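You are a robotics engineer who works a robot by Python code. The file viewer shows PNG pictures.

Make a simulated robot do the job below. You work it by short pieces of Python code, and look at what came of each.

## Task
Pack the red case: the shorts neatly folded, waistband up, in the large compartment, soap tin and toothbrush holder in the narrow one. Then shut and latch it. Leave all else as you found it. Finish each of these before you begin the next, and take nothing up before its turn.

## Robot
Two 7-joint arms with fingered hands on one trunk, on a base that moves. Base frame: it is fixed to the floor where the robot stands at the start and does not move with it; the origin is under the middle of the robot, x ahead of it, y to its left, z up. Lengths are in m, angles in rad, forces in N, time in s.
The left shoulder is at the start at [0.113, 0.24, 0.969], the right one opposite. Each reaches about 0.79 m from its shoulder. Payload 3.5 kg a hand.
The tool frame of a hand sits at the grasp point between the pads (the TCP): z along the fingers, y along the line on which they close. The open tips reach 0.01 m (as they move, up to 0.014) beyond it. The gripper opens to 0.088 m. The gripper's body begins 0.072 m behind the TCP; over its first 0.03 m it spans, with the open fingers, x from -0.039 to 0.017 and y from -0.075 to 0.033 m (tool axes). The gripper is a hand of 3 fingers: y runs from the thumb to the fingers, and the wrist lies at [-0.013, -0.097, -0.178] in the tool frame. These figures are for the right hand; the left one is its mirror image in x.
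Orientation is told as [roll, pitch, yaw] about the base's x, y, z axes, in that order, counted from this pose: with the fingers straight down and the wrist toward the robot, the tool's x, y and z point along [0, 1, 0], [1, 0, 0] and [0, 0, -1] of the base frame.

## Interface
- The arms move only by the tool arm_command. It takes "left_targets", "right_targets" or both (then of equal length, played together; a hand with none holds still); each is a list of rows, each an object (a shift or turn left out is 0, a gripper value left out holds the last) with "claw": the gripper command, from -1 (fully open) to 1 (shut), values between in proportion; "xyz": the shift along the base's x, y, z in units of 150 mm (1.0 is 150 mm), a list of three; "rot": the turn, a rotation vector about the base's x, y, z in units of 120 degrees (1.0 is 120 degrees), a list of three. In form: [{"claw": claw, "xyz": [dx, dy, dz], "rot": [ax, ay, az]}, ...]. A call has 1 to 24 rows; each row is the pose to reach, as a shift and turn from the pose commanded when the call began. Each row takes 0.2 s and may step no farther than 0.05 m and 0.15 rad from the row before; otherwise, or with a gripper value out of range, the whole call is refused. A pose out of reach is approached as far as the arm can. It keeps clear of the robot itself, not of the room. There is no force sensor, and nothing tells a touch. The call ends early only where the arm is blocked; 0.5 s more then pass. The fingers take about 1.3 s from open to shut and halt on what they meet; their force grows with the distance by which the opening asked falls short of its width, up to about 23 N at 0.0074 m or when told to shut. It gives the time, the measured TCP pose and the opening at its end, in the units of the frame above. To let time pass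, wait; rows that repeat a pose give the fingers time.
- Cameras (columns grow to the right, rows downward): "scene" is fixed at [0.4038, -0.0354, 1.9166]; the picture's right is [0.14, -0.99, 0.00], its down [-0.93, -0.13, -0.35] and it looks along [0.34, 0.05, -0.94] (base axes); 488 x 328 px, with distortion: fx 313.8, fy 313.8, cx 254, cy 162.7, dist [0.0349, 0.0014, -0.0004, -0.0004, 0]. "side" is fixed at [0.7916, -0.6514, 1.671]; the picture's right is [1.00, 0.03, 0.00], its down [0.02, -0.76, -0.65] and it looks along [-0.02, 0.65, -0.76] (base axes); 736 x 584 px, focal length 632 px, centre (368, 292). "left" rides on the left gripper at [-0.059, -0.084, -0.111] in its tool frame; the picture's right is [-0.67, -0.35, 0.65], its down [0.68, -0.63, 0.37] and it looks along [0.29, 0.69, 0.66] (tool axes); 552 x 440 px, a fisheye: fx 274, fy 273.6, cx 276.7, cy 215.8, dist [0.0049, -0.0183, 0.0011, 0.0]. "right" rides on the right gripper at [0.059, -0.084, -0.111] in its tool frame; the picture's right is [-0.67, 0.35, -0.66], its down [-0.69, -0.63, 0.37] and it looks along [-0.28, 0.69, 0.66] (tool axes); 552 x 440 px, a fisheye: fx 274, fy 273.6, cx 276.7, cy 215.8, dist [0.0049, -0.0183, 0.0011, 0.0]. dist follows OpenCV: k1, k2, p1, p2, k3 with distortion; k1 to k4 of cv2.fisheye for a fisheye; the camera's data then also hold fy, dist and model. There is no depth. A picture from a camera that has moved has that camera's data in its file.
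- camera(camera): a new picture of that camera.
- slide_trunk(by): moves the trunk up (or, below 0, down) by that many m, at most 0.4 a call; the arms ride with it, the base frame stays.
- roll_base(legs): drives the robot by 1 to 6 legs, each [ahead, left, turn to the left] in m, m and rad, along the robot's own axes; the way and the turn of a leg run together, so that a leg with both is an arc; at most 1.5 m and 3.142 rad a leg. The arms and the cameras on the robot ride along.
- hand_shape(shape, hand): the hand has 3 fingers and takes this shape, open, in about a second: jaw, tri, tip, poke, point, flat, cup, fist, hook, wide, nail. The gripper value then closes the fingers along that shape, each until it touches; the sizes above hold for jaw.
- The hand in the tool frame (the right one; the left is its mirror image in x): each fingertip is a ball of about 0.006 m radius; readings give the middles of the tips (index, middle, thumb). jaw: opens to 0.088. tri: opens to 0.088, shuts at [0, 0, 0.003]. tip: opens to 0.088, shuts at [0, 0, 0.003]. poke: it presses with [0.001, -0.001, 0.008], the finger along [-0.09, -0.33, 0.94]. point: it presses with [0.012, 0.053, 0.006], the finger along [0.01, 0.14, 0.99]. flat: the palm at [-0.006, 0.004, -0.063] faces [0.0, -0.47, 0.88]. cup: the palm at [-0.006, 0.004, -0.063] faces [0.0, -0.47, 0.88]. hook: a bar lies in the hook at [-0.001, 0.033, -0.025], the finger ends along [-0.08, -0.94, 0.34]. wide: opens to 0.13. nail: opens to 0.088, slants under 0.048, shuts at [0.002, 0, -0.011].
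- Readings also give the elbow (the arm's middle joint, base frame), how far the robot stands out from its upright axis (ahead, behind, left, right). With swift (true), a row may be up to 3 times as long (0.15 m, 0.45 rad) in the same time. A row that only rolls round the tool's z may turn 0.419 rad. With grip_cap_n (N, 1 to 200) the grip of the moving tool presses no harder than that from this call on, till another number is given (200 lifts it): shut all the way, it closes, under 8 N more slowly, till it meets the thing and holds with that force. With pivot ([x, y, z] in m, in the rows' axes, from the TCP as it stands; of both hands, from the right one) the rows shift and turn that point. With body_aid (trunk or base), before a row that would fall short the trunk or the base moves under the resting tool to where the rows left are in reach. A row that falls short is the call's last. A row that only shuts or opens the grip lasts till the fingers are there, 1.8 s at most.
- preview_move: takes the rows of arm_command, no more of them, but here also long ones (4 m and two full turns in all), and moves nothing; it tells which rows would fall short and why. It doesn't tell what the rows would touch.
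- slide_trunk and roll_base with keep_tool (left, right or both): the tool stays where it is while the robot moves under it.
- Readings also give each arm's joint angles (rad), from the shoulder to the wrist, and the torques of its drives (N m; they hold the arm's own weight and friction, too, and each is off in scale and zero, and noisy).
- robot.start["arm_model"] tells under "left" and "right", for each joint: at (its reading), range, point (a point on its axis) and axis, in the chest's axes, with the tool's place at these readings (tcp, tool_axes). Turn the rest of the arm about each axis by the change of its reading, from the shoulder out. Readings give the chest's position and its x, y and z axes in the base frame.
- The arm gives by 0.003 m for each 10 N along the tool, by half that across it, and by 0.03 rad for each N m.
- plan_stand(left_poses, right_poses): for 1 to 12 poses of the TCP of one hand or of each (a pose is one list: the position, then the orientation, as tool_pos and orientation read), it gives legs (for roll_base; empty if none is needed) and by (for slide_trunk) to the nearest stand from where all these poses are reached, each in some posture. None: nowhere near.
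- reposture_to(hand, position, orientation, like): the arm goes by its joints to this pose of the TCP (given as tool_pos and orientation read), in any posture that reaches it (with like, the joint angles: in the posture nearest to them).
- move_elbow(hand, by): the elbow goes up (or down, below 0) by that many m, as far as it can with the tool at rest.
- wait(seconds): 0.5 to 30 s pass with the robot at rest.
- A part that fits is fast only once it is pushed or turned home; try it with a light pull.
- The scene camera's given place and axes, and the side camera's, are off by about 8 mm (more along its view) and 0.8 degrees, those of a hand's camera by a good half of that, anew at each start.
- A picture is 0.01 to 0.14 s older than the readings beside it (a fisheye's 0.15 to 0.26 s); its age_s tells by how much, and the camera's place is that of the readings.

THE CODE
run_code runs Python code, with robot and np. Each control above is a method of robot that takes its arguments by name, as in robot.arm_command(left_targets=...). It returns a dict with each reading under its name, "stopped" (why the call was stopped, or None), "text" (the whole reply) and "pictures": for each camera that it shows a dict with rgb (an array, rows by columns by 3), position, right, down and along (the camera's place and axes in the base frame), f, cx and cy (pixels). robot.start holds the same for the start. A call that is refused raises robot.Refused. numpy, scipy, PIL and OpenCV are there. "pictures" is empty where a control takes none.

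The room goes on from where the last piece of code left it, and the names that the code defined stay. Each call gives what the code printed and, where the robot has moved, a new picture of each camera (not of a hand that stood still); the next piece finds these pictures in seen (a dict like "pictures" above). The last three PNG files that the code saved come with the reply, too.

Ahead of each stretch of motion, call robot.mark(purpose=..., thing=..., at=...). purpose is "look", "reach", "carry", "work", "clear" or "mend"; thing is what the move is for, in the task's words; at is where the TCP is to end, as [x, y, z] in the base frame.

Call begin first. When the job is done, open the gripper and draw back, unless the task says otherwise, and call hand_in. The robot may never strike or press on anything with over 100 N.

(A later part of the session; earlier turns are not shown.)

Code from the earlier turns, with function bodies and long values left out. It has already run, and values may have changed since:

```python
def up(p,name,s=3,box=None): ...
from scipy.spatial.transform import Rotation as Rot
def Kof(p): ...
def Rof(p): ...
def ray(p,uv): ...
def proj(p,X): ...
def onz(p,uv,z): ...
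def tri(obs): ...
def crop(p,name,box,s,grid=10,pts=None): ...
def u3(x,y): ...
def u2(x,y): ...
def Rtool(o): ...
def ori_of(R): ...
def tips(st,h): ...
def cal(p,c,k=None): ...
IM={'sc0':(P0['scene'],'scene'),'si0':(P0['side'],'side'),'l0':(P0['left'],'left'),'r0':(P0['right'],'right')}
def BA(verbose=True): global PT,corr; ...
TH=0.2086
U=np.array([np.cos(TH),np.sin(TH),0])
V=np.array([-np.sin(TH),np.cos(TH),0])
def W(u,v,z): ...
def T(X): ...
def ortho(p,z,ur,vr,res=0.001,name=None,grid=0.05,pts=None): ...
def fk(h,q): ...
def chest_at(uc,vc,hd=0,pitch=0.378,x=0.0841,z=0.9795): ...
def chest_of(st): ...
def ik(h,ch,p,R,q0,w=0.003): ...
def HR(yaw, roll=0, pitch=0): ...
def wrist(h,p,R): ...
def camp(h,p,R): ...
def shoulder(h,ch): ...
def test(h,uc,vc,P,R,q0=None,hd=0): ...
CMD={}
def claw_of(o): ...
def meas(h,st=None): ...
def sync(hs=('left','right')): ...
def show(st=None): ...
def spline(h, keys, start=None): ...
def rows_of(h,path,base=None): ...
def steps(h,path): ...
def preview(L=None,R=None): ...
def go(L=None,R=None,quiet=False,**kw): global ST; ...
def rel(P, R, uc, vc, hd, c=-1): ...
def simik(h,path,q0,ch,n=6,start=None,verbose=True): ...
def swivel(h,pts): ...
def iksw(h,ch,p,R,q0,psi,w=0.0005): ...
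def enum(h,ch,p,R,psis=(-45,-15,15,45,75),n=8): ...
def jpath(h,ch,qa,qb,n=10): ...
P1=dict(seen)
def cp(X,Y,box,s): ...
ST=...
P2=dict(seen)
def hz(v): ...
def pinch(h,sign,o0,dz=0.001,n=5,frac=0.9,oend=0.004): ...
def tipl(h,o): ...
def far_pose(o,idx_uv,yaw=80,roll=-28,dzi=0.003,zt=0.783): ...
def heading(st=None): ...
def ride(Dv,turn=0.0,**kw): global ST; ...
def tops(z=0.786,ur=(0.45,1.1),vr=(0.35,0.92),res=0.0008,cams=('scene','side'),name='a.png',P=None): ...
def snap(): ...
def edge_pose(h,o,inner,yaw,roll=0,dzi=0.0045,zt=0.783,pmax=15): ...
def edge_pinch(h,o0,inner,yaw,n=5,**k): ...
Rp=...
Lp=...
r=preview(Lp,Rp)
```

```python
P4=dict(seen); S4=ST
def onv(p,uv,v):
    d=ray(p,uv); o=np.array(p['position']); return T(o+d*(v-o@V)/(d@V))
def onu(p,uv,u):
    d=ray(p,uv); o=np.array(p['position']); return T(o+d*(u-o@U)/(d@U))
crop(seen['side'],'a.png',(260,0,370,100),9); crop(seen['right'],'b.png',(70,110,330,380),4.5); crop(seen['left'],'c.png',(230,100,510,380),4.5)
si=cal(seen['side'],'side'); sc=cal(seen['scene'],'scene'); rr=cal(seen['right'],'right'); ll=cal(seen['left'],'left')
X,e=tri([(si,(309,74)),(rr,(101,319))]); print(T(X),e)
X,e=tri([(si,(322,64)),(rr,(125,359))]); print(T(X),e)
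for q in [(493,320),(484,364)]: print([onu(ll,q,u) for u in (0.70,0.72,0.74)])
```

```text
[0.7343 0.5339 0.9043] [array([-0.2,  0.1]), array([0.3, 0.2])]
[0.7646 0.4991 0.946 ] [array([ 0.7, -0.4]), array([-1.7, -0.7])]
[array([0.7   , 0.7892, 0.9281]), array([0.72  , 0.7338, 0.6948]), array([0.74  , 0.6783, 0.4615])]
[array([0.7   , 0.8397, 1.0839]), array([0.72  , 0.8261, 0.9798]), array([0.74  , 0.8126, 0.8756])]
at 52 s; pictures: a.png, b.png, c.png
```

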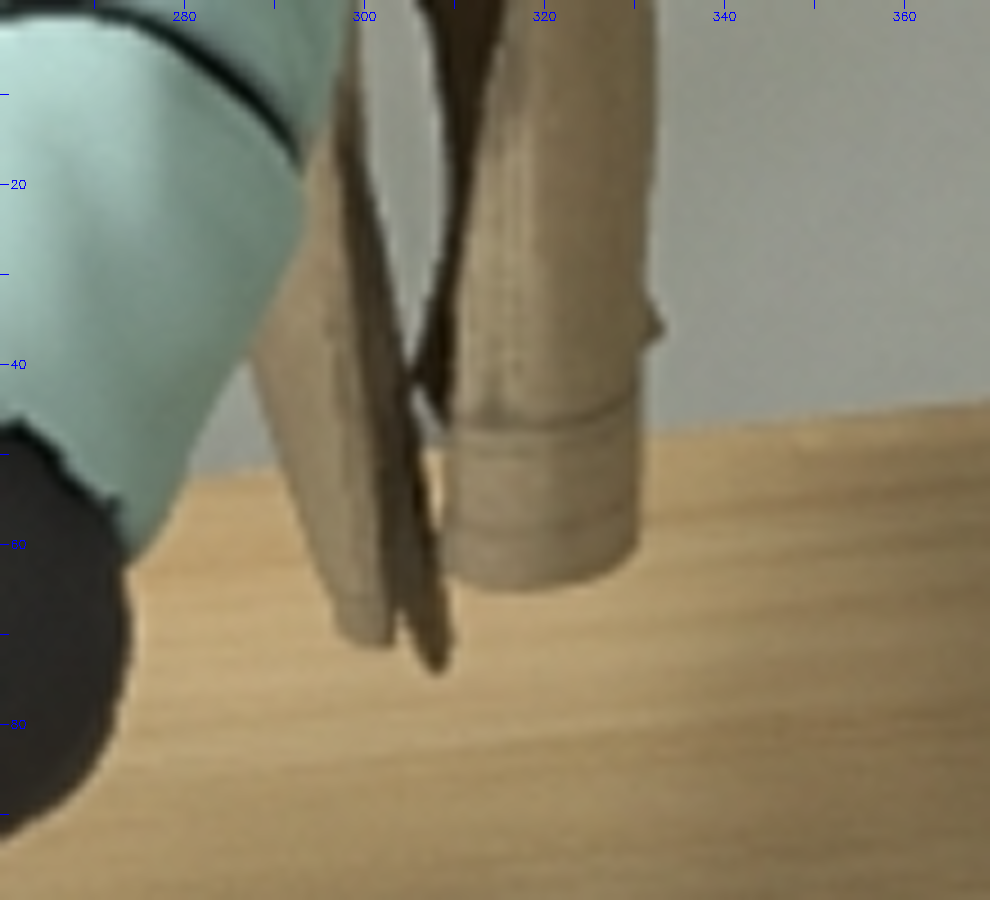

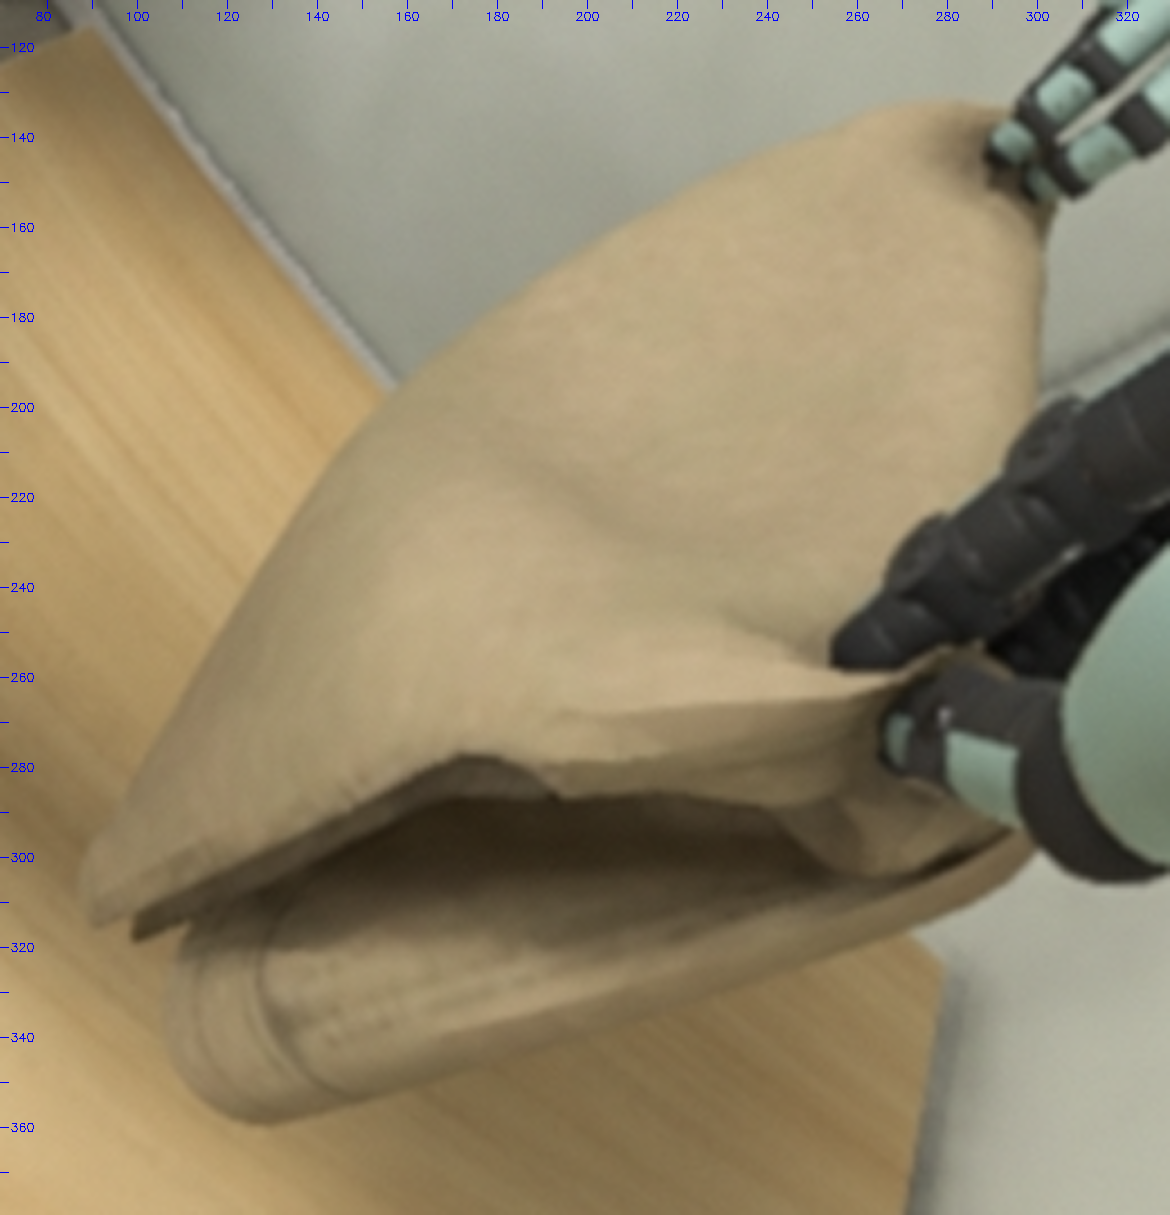

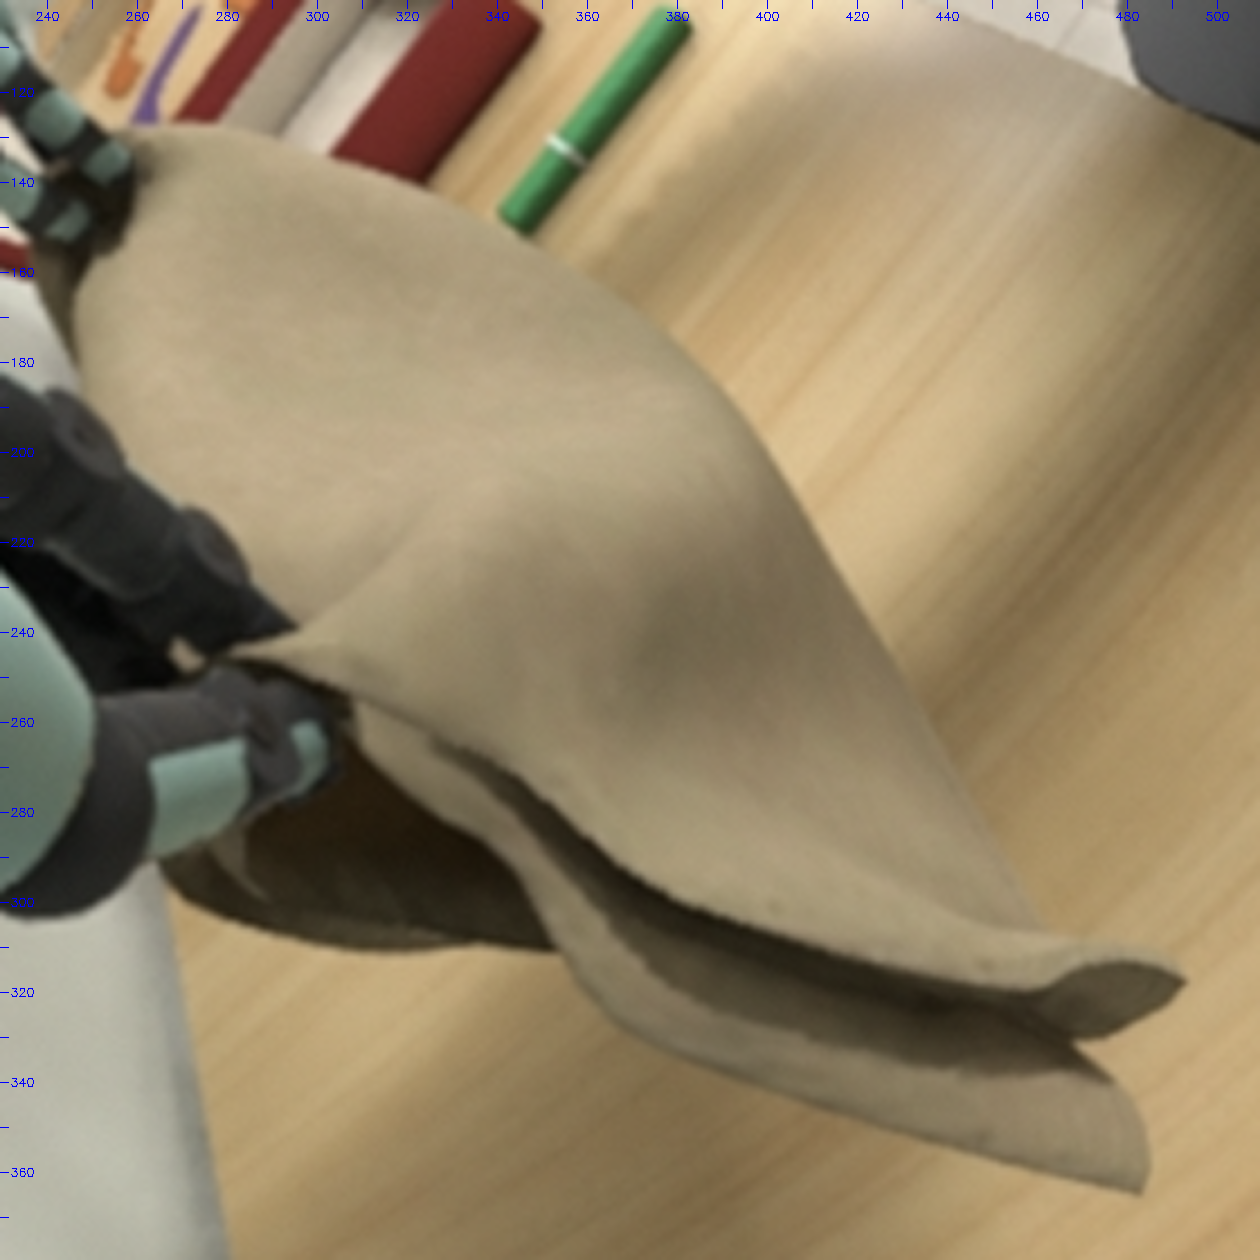

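```python
crop(P1['side'],'a.png',(60,180,220,330),7); crop(P2['left'],'b.png',(400,0,552,220),5)
l2=cal(*IM['l2']); s1=cal(P1['side'],'side')
Rz=Rot.from_euler('z',0.4065).as_matrix(); c1=W(0.170,0.2325,0)
for z in (0.70,0.72,0.74,0.76):
    print(z,[np.round(Rz.T@(onz(l2,q,z)-c1),3)[:2].tolist() for q in [(432,90),(443,125),(475,150),(520,170)]],'|',[np.round(Rz.T@(onz(s1,q,z)-c1),3)[:2].tolist() for q in [(168,215),(182,272),(176,285),(150,297)]])
```

```text
0.7 [[0.147, -0.172], [0.196, -0.137], [0.214, -0.09], [0.216, -0.037]] | [[0.219, 0.071], [0.215, -0.119], [0.197, -0.151], [0.142, -0.164]]
0.72 [[0.165, -0.158], [0.209, -0.125], [0.226, -0.082], [0.228, -0.034]] | [[0.22, 0.047], [0.216, -0.139], [0.198, -0.171], [0.144, -0.183]]
0.74 [[0.182, -0.144], [0.223, -0.114], [0.238, -0.075], [0.24, -0.031]] | [[0.221, 0.023], [0.217, -0.16], [0.2, -0.19], [0.147, -0.202]]
0.76 [[0.2, -0.13], [0.236, -0.103], [0.25, -0.068], [0.252, -0.028]] | [[0.221, -0.001], [0.218, -0.18], [0.201, -0.21], [0.149, -0.222]]
at 52 s; pictures: a.png, b.png
```

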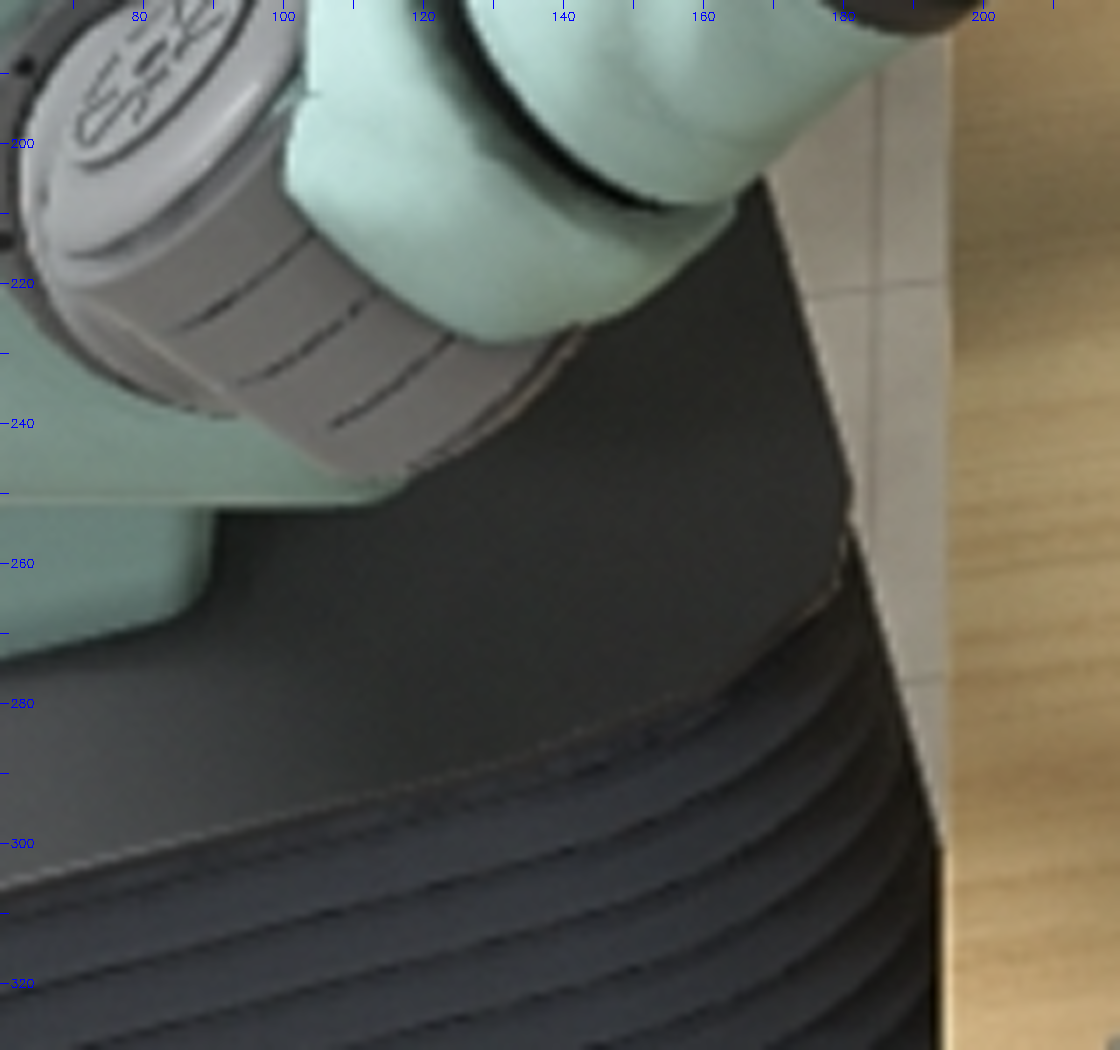

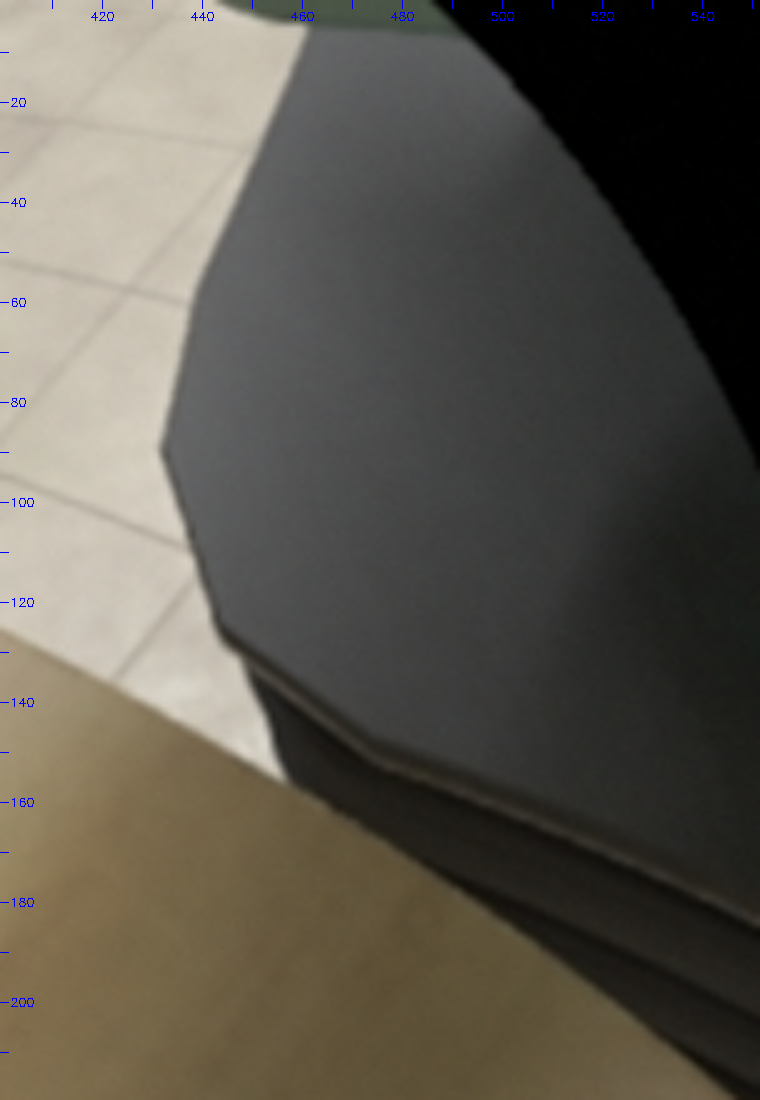

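```python
robot.mark(purpose='carry',thing='shorts',at=W(0.63,-0.356,0.815).tolist())
ride(W(-0.002,-0.765,0),turn=TH-heading()); print(ST['left_fingertips'],ST['right_fingertips'])
```

```text
t 55.6 stopped: None
left T [ 0.7822 -0.0957  1.1364] cmd-meas mm [0. 0. 0.] rot [0. 0. 0.] open 0.0026 elbow [0.59 0.08 1.08]
   q [2.063, 0.827, -0.384, 0.874, 2.866, -2.443, 0.059] tau [12.04, 2.67, 3.69, 1.37, 0.49, 0.4, 0.02]
   tips [[0.7751, -0.104, 1.1345], [0.7894, -0.1033, 1.1366], [0.7777, -0.0899, 1.1334]]
right T [ 0.7392 -0.3147  1.1362] cmd-meas mm [0. 0. 0.] rot [0. 0. 0.] open 0.0005 elbow [ 0.53 -0.63  1.14]
   q [2.367, 1.206, -1.215, 1.477, 2.688, -1.381, -0.056] tau [11.18, 2.29, 5.42, -1.72, 0.07, 0.45, 0.04]
   tips [[0.7363, -0.3085, 1.1335], [0.7526, -0.3064, 1.1364], [0.7424, -0.3159, 1.1362]]
base [ 0.1761 -0.2397] hd rel 0.1 chest [ 0.2677 -0.2425  0.9804] [-0.077, 0.378]
[[-0.006, 0.0087, 0.0035], [0.0082, 0.0059, 0.0026], [-0.0057, -0.0054, 0.0009]] [[0.0045, 0.0047, 0.0035], [-0.0112, 0.0103, 0.0042], [-0.0034, -0.0006, 0.0003]]
at 56 s; pictures: scene, right, left, side
```

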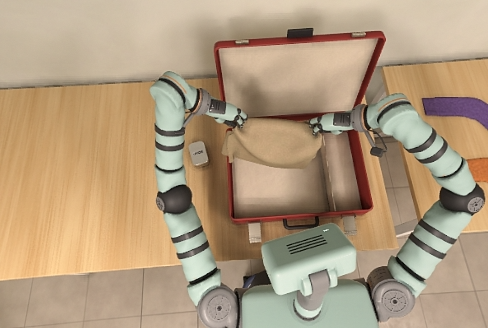

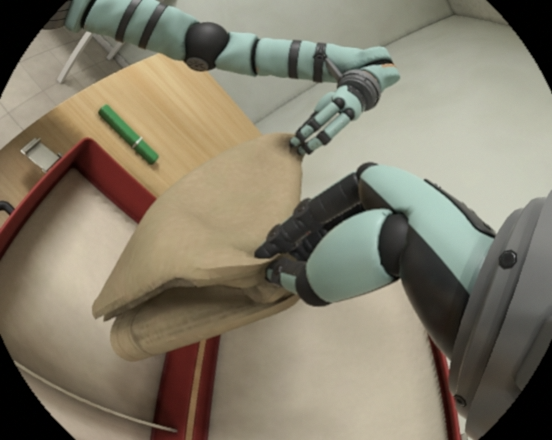

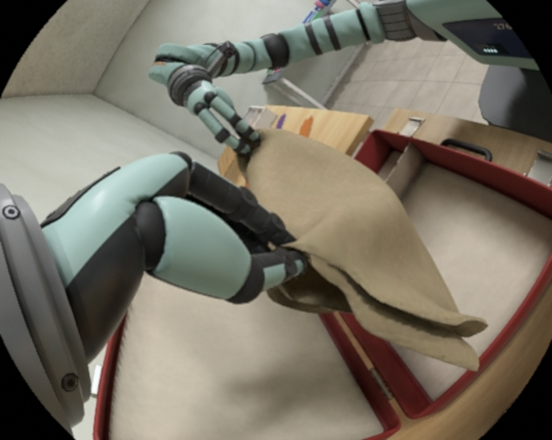

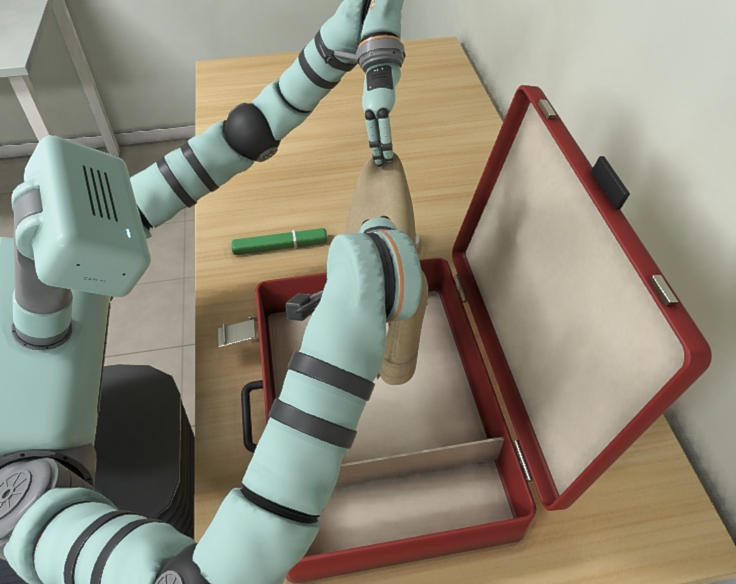

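```python
P5=dict(seen); S5=ST
crop(seen['scene'],'a.png',(205,100,345,190),9); crop(seen['side'],'b.png',(330,140,450,400),5); crop(seen['left'],'c.png',(380,270,520,420),7)
si=cal(seen['side'],'side'); sc=cal(seen['scene'],'scene'); rr=cal(seen['right'],'right'); ll=cal(seen['left'],'left')
```

```text
at 56 s; pictures: a.png, b.png, c.png
```

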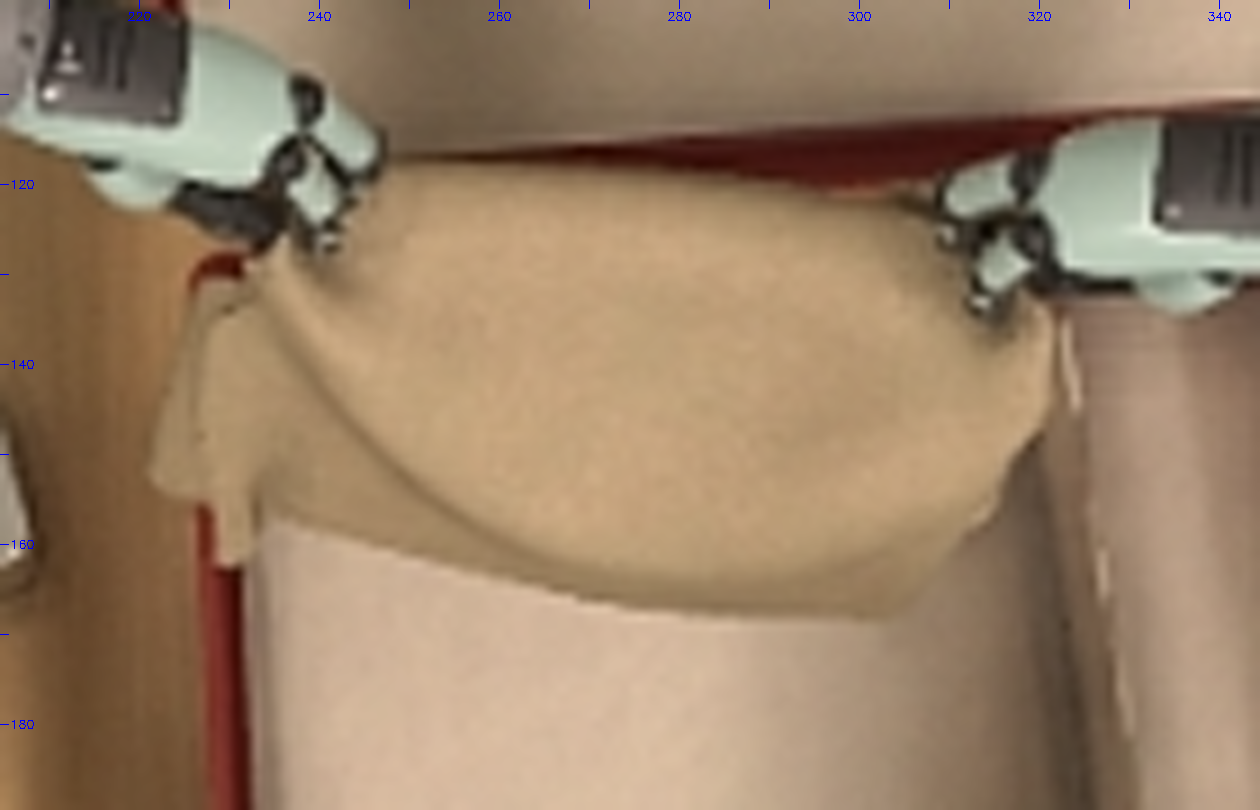

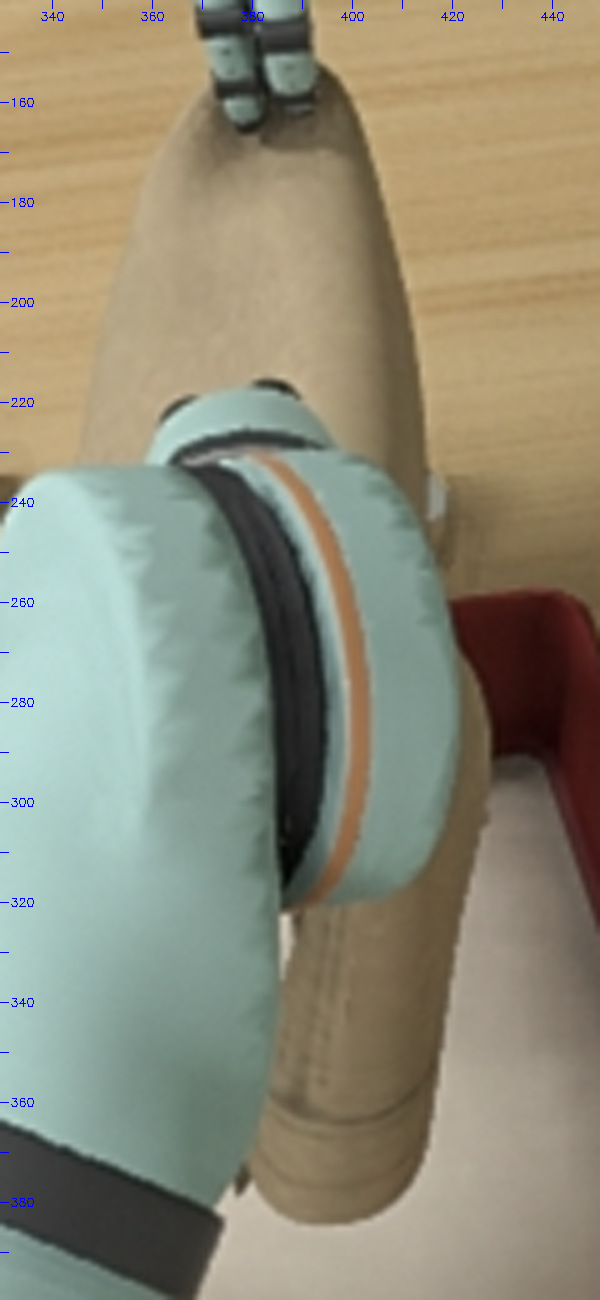

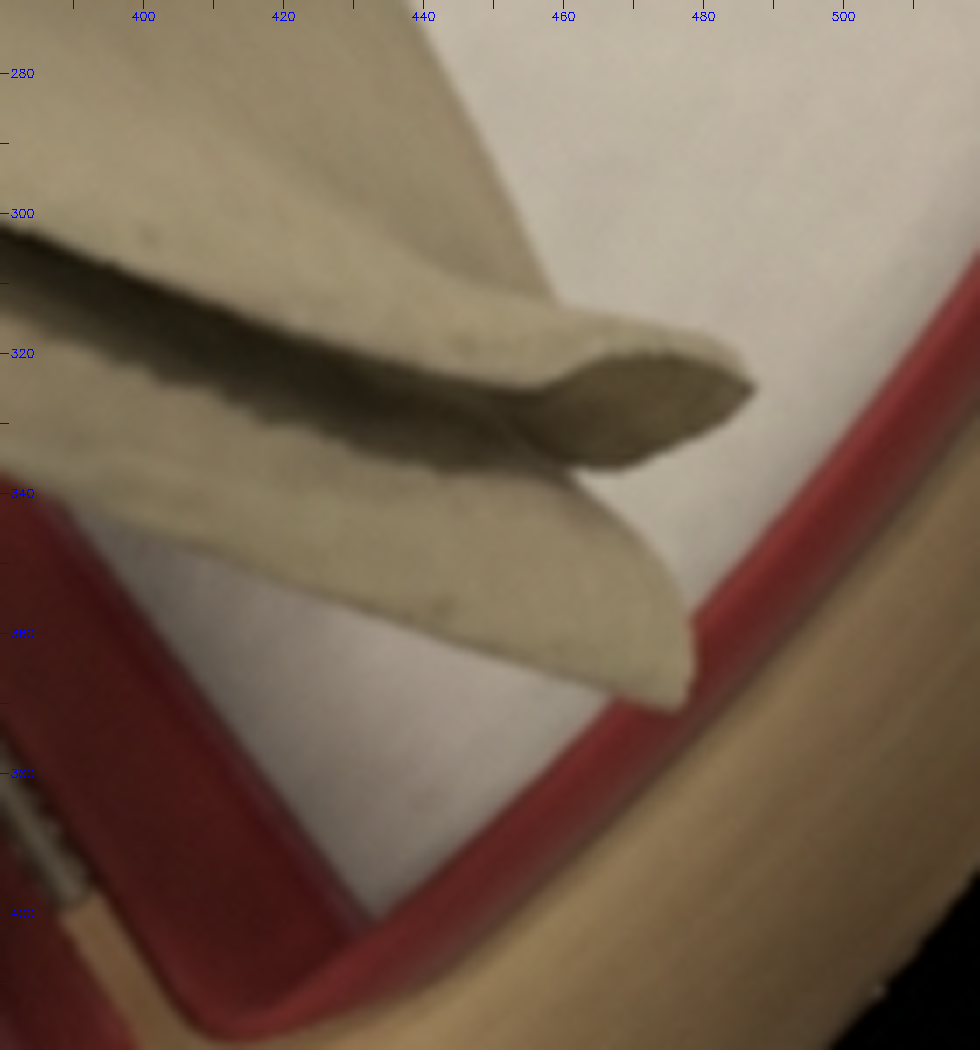

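```python
for nm_,o in {'lower leg corner':[(sc,(221.3,152.5)),(ll,(476.5,370.5))],'upper leg corner':[(sc,(228.8,162)),(ll,(487.3,325))],'inner hem':[(sc,(304,168)),(rr,(95,318))],'inner hem2':[(si,(377.5,377.5)),(rr,(104,321))],'waist roll':[(si,(396,384)),(rr,(128,360))]}.items():
    X,e=tri(o); print(nm_,T(X),e)
for z in (0.90,0.92,0.94): print(z,T(onz(si,(396,384),z)),T(onz(si,(414,370),z)),T(onz(rr,(128,360),z)),T(onz(rr,(112,340),z)))
```

```text
lower leg corner [ 0.7957 -0.034   0.8999] [array([ 0.1, -0.1]), array([ 0.4, -0.1])]
upper leg corner [ 0.7544 -0.0584  0.9115] [array([-0.,  0.]), array([-0.1,  0. ])]
inner hem [ 0.7219 -0.309   0.8991] [array([-0.2, -0.9]), array([-2.5, -0.9])]
inner hem2 [ 0.7348 -0.3077  0.9052] [array([ 0., -0.]), array([-0.1,  0. ])]
waist roll [ 0.7541 -0.3501  0.9524] [array([ 1.6, -2. ]), array([-3.2,  0.6])]
0.9 [ 0.7595 -0.3202  0.9   ] [ 0.7903 -0.3015  0.9   ] [ 0.7796 -0.3361  0.9   ] [ 0.7532 -0.3222  0.9   ]
0.92 [ 0.7564 -0.3326  0.92  ] [ 0.7864 -0.3144  0.92  ] [ 0.7711 -0.3406  0.92  ] [ 0.7464 -0.3277  0.92  ]
0.94 [ 0.7533 -0.345   0.94  ] [ 0.7825 -0.3273  0.94  ] [ 0.7626 -0.3452  0.94  ] [ 0.7396 -0.3331  0.94  ]
at 56 s; pictures: none, as the robot has not moved
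```

```python
vR,vL=-0.357,-0.135
def both(keys):
    Rk=[(k,W(u,vR,z),HR(90,-ro,pr),None) for k,u,z,ro,pr,pl in keys]
    Lk=[(k,W(u,vL,z),HR(-90,ro,pl),None) for k,u,z,ro,pr,pl in keys]
    return spline('left',Lk),spline('right',Rk)
LA,RA=both([(5,0.825,1.128,14,12,13),(9,0.836,1.062,12,9,11)])
save={h:list(CMD[h]) for h in CMD}
CMD['left'],CMD['right']=LA[-1],RA[-1]
LB,RB=both([(2,0.862,1.04,12,8,10),(4,0.850,1.012,10,7,9),(8,0.755,0.925,6,2,6),(13,0.632,0.818,0,-6,3)])
CMD.update(save)
r=preview(LA+LB,RA+RB); print(steps('left',LA+LB),steps('right',RA+RB))
if 'fall short' not in r['text']:
    go(LA,RA); print(ST['left_fingertips'],ST['right_fingertips'])
```

```text
every row is in reach
left fingertips at the last pose, as now bent (base frame): [[0.642, -0.014, 0.814], [0.655, -0.008, 0.815], [0.64, 0.0, 0.816]]
right fingertips at the last pose, as now bent (base frame): [[0.687, -0.215, 0.814], [0.703, -0.207, 0.813], [0.697, -0.218, 0.818]]
(np.float64(0.0367), 0.049) (np.float64(0.0367), 0.04)
t 59.8 stopped: None
left T [ 0.8372 -0.1387  1.0582] cmd-meas mm [-1.2  3.7  3.8] rot [0.004 0.005 0.003] open 0.0021 elbow [0.61 0.07 1.02]
   q [1.873, 0.721, -0.318, 1.068, 2.327, -2.101, -0.098] tau [12.68, 3.21, 4.47, 1.29, 0.29, 0.31, -0.01]
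   tips [[0.8321, -0.1481, 1.0553], [0.8462, -0.1462, 1.0577], [0.8336, -0.1348, 1.0544]]
right T [ 0.838  -0.358   1.0588] cmd-meas mm [-2.   1.   3.2] rot [-0.002  0.002  0.002] open 0.0005 elbow [ 0.6  -0.59  1.06]
   q [2.004, 0.932, -0.768, 1.068, 2.545, -1.833, -0.293] tau [14.11, 5.02, 4.89, 1.29, 0.16, 0.49, 0.01]
   tips [[0.8344, -0.3527, 1.0552], [0.8499, -0.3476, 1.0587], [0.8414, -0.3587, 1.0591]]
base [ 0.176  -0.2394] hd rel 0.1 chest [ 0.2655 -0.2416  0.9795] [-0.077, 0.378]
[[-0.006, 0.0087, 0.0035], [0.0084, 0.0072, 0.0038], [-0.0042, -0.0045, 0.0021]] [[0.0045, 0.0047, 0.0035], [-0.0112, 0.0103, 0.0042], [-0.0034, -0.0006, 0.0003]]
at 60 s; pictures: scene, right, left, side
```

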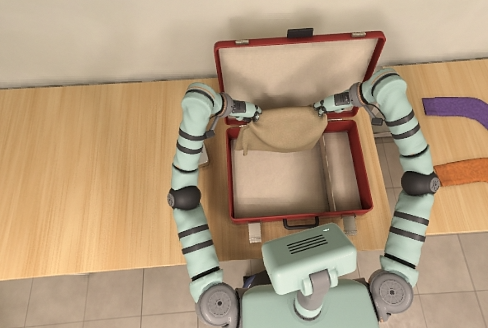

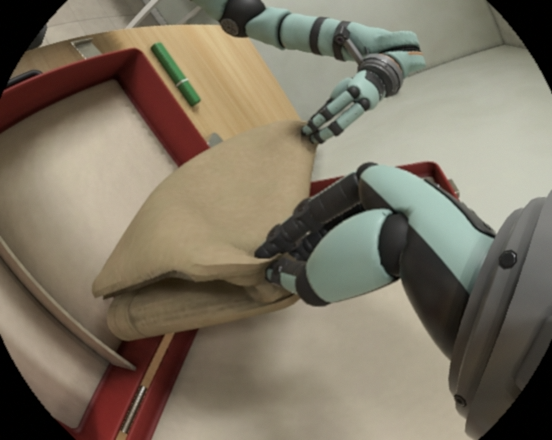

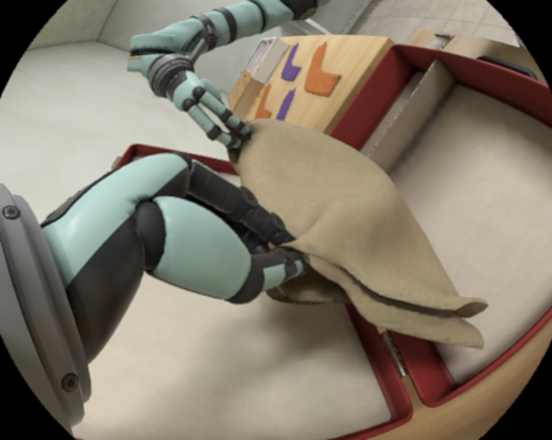

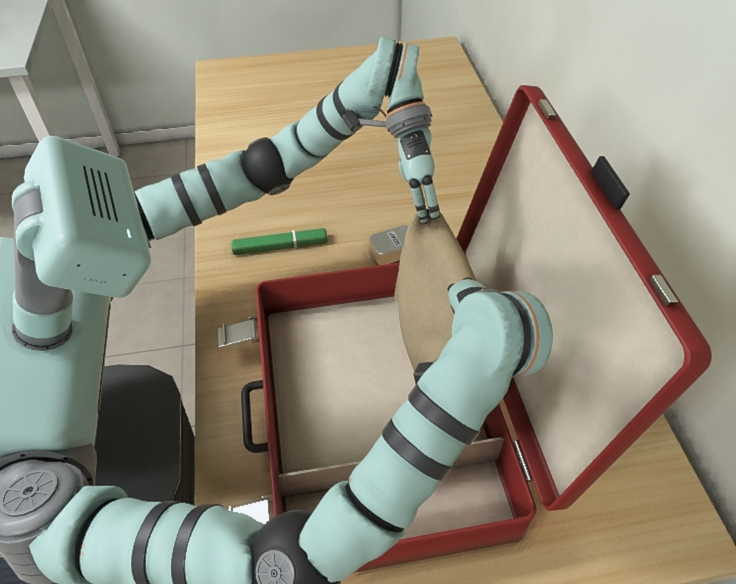

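```python
crop(seen['scene'],'a.png',(215,90,345,170),9); crop(seen['right'],'b.png',(60,220,330,400),5); crop(seen['left'],'c.png',(250,230,520,420),5)
si=cal(seen['side'],'side'); sc=cal(seen['scene'],'scene'); rr=cal(seen['right'],'right'); ll=cal(seen['left'],'left')
for nm_,o in {'lower leg corner':[(sc,(235.5,148)),(ll,(483,347))],'upper leg corner':[(sc,(243,154.5)),(ll,(487,304))],'inner hem':[(sc,(312,151)),(rr,(96,296))]}.items():
    X,e=tri(o); print(nm_,T(X),e)
```

```text
lower leg corner [ 0.8379 -0.0777  0.8235] [array([-0.7,  0.7]), array([-3. , -0.5])]
upper leg corner [ 0.8037 -0.1061  0.8442] [array([-0.2,  0.2]), array([-0.8, -0.1])]
inner hem [ 0.8168 -0.3602  0.8206] [array([-0.8, -2.1]), array([-6.4, -2.7])]
at 60 s; pictures: a.png, b.png, c.png
```

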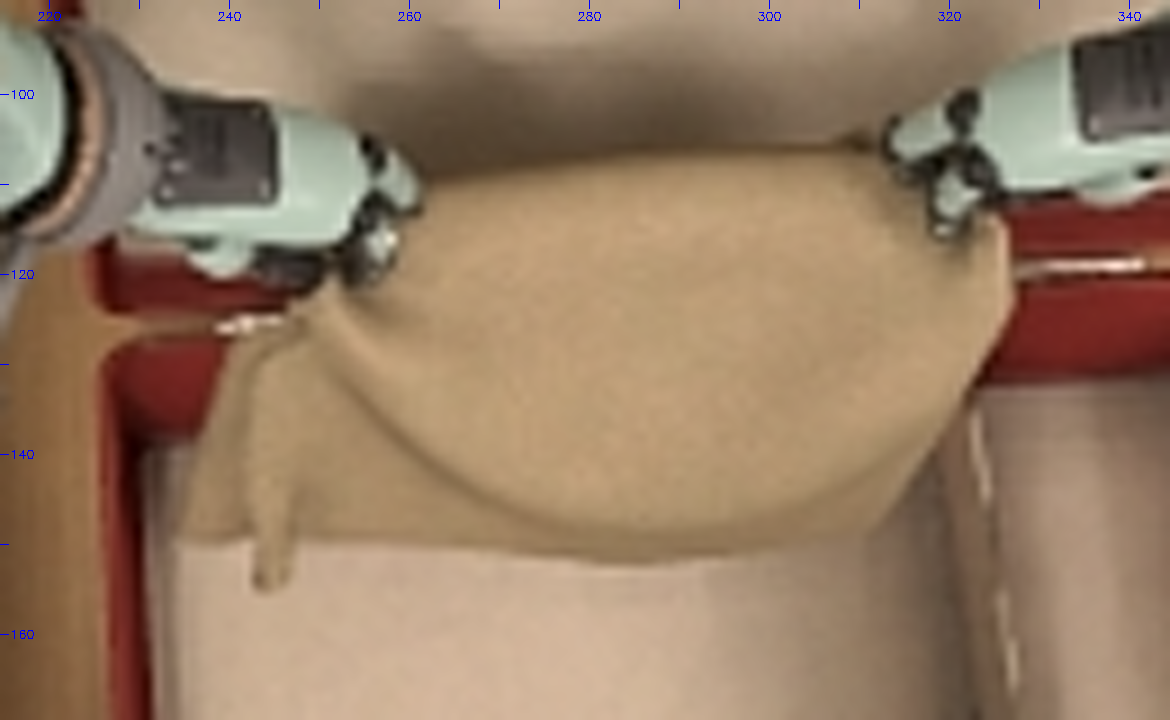

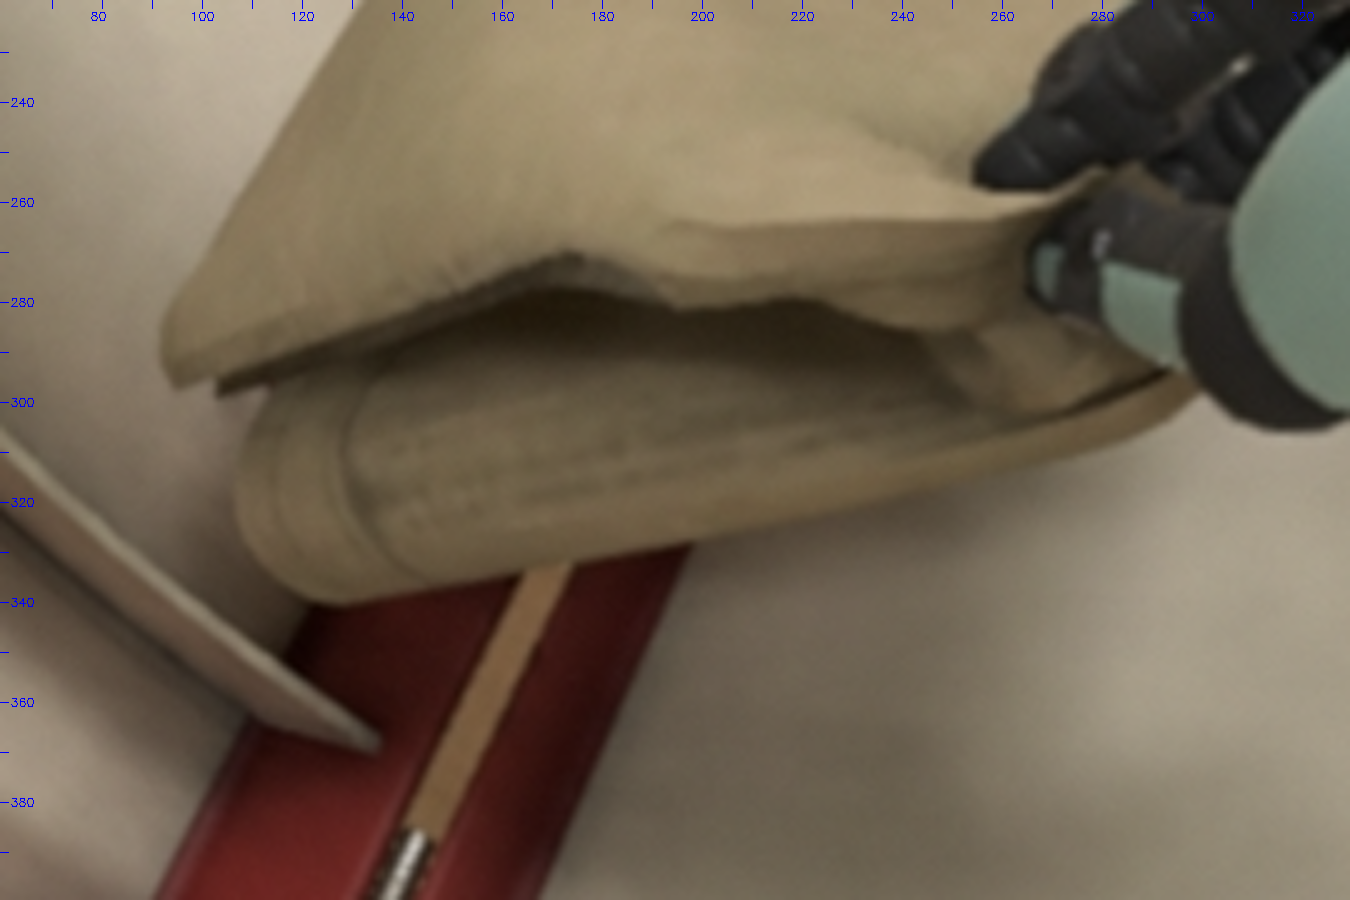

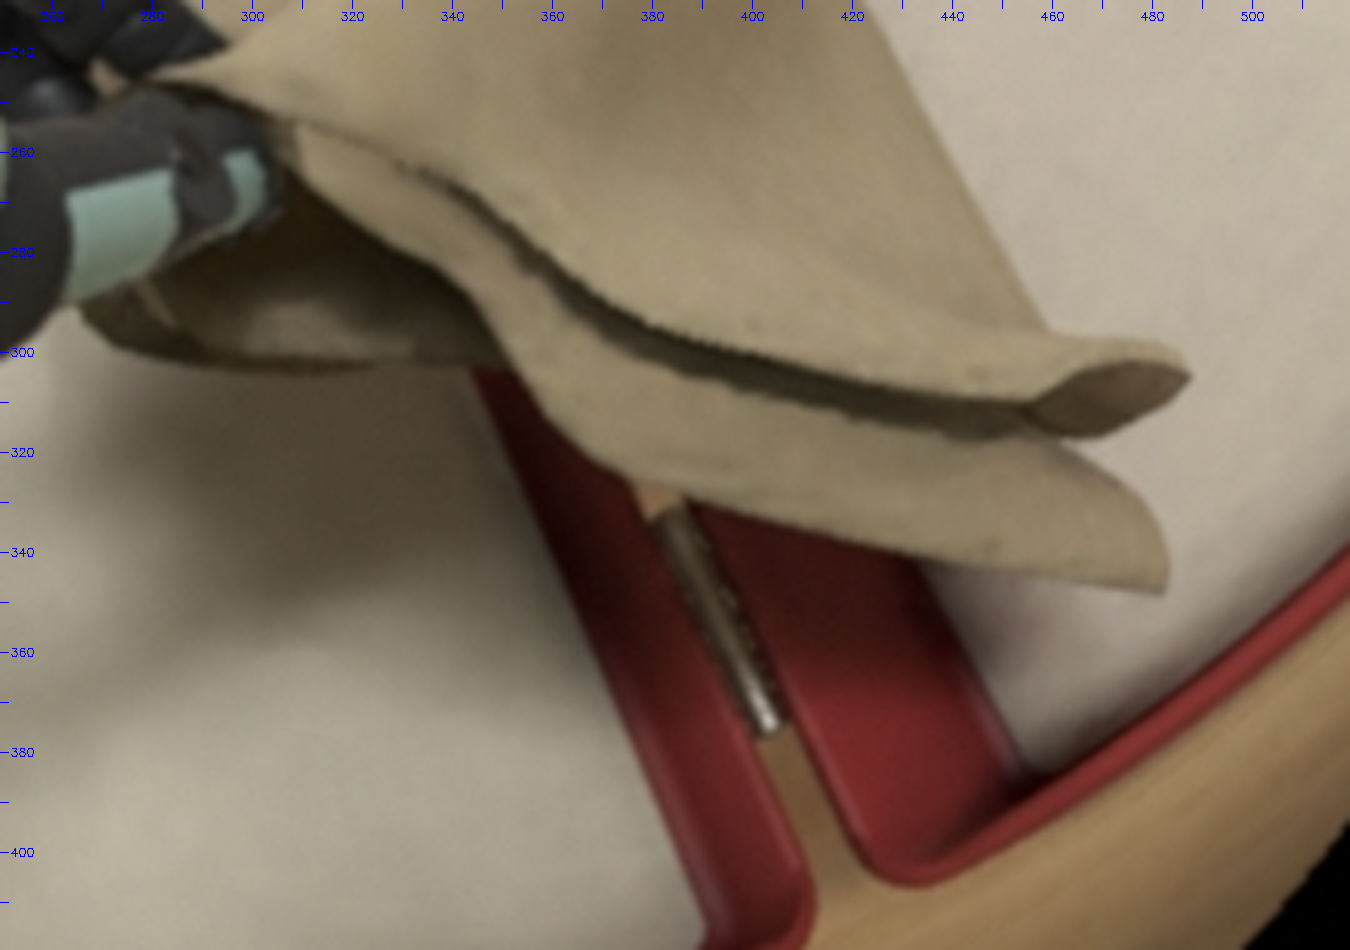

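```python
def both(keys):
    Rk=[(k,W(u,vR+dv,z),HR(90,-ro,pr),None) for k,u,z,ro,pr,pl,dv in keys]
    Lk=[(k,W(u,vL+dv,z),HR(-90,ro,pl),None) for k,u,z,ro,pr,pl,dv in keys]
    return spline('left',Lk),spline('right',Rk)
LB,RB=both([(3,0.866,1.038,12,8,10,0.008),(5,0.858,1.016,11,7,9,0.008),(7,0.825,0.992,9,6,8,0.006),(11,0.742,0.922,6,2,6,0.003),(17,0.634,0.822,0,-6,3,0.002)])
r=preview(LB,RB); print(steps('left',LB),steps('right',RB))
if 'fall short' not in r['text']:
    go(LB,RB); print(ST['left_fingertips'],ST['right_fingertips'])
```

```text
every row is in reach
left fingertips at the last pose, as now bent (base frame): [[0.644, -0.011, 0.818], [0.657, -0.006, 0.819], [0.643, 0.003, 0.819]]
right fingertips at the last pose, as now bent (base frame): [[0.689, -0.212, 0.818], [0.704, -0.204, 0.817], [0.698, -0.215, 0.822]]
(np.float64(0.0286), 0.02) (np.float64(0.0286), 0.029)
STOPPED stopped in row 17 (left hand): the arm was blocked; the commanded pose is now the measured one
t 65.9 stopped: stopped in row 17 (left hand): the arm was blocked; the commanded pose is now the measured one
left T [ 0.6391 -0.1325  0.8329] cmd-meas mm [ -5.1  -0.5 -10.9] rot [ 0.003  0.025 -0.002] open 0.0021 elbow [0.52 0.18 0.85]
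   q [1.096, 0.89, -0.302, 2.154, 2.208, -1.864, 0.246] tau [8.01, 3.43, 5.9, 0.5, 0.32, 0.12, 0.05]
   tips [[0.6332, -0.1414, 0.8297], [0.6471, -0.1381, 0.8319], [0.635, -0.1282, 0.8305]]
right T [ 0.6418 -0.3539  0.8284] cmd-meas mm [-7.8 -1.1 -6.4] rot [-0.012  0.019  0.001] open 0.0005 elbow [ 0.53 -0.69  0.97]
   q [1.496, 1.234, -0.862, 2.159, 2.189, -1.421, 0.084] tau [9.53, 5.59, 5.62, -0.21, 0.08, 0.18, -0.02]
   tips [[0.6374, -0.3495, 0.8244], [0.6531, -0.344, 0.8235], [0.6452, -0.3545, 0.8282]]
base [ 0.1759 -0.2395] hd rel 0.1 chest [ 0.2648 -0.2424  0.98  ] [-0.077, 0.378]
[[-0.006, 0.0087, 0.0035], [0.008, 0.0055, 0.0015], [-0.0042, -0.0045, 0.0021]] [[0.0045, 0.0047, 0.0035], [-0.0112, 0.0103, 0.0042], [-0.0034, -0.0006, 0.0003]]
at 66 s; pictures: scene, right, left, side
```

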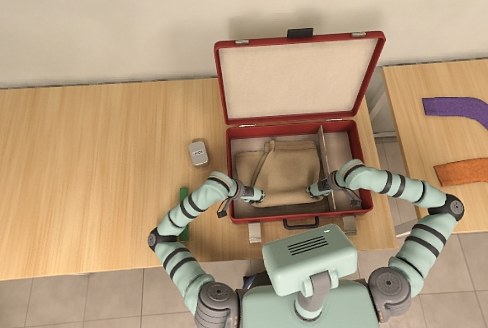

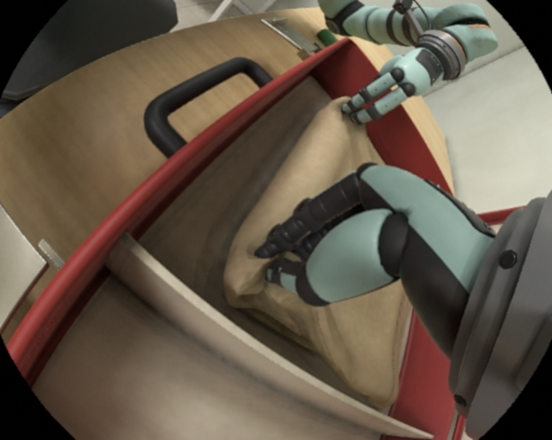

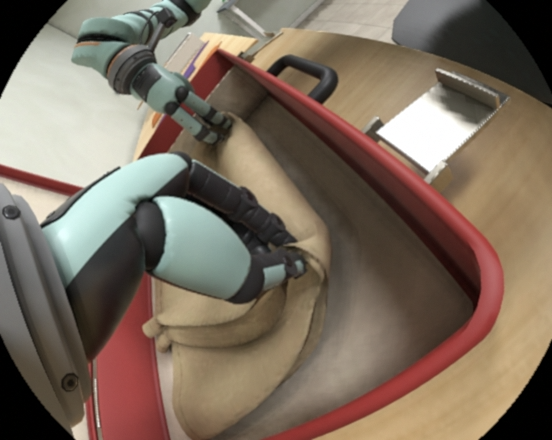

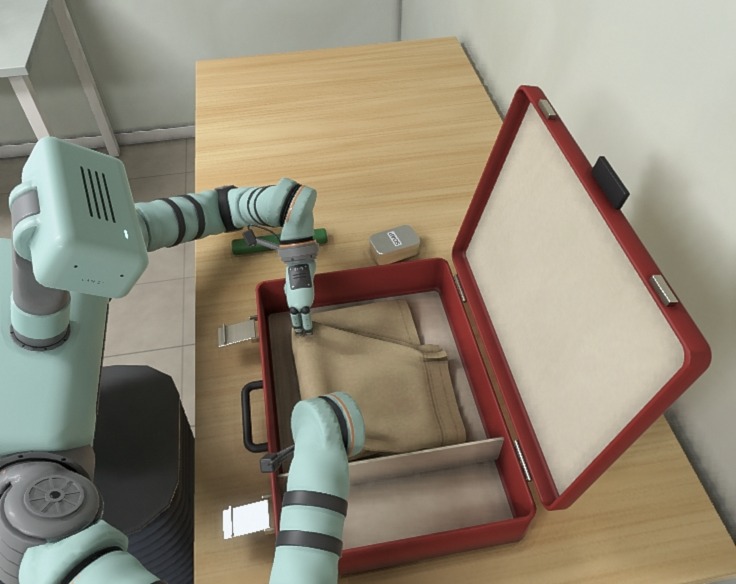

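```python
sync(); print(ST['text'])
crop(seen['side'],'a.png',(130,160,520,480),3.5)
a=crop(seen['scene'],'b.png',(140,120,380,260),5)
crop(seen['left'],'c.png',(130,90,400,440),3.6)
```

```text
time_s: 65.9
left_tool_pos: [0.6527, 0.0027, 0.8329]
left_orientation: [0.025, -0.055, -1.362]
left_opening: 0.0021
left_shape: jaw
left_fingertips: [[-0.006, 0.0087, 0.0035], [0.008, 0.0055, 0.0015], [-0.0042, -0.0045, 0.0021]]
left_joint angles: [1.096, 0.89, -0.302, 2.154, 2.208, -1.864, 0.246]
left_joint torques: [8.01, 3.43, 5.9, 0.5, 0.32, 0.12, 0.05]
left_elbow: [0.4764, 0.2829, 0.8456]
right_tool_pos: [0.7012, -0.2133, 0.8284]
right_orientation: [-0.019, 0.093, 1.777]
right_opening: 0.0005
right_shape: jaw
right_fingertips: [[0.0045, 0.0047, 0.0035], [-0.0112, 0.0103, 0.0042], [-0.0034, -0.0006, 0.0003]]
right_joint angles: [1.496, 1.234, -0.862, 2.159, 2.189, -1.421, 0.084]
right_joint torques: [9.53, 5.59, 5.62, -0.21, 0.08, 0.18, -0.02]
right_elbow: [0.6667, -0.5663, 0.9698]
left joints allow a turn about the tool's z of: [1.047, -1.92]
right joints allow a turn about the tool's z of: [1.92, -1.047]
trunk travel left (down, up): [-0.077, 0.378]
robot x, y, heading: [0.2217, -0.1979, 0.211]
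stands out: [0.522, 0.263, 0.492, 0.52]
chest position: [0.3093, -0.1823, 0.98]
chest axes: [[0.908, 0.1972, -0.3696], [-0.212, 0.9773, 0.0006], [0.3614, 0.0778, 0.9292]]
stopped in row 17 (left hand): the arm was blocked; the commanded pose is now the measured one
at 66 s; pictures: a.png, b.png, c.png
```

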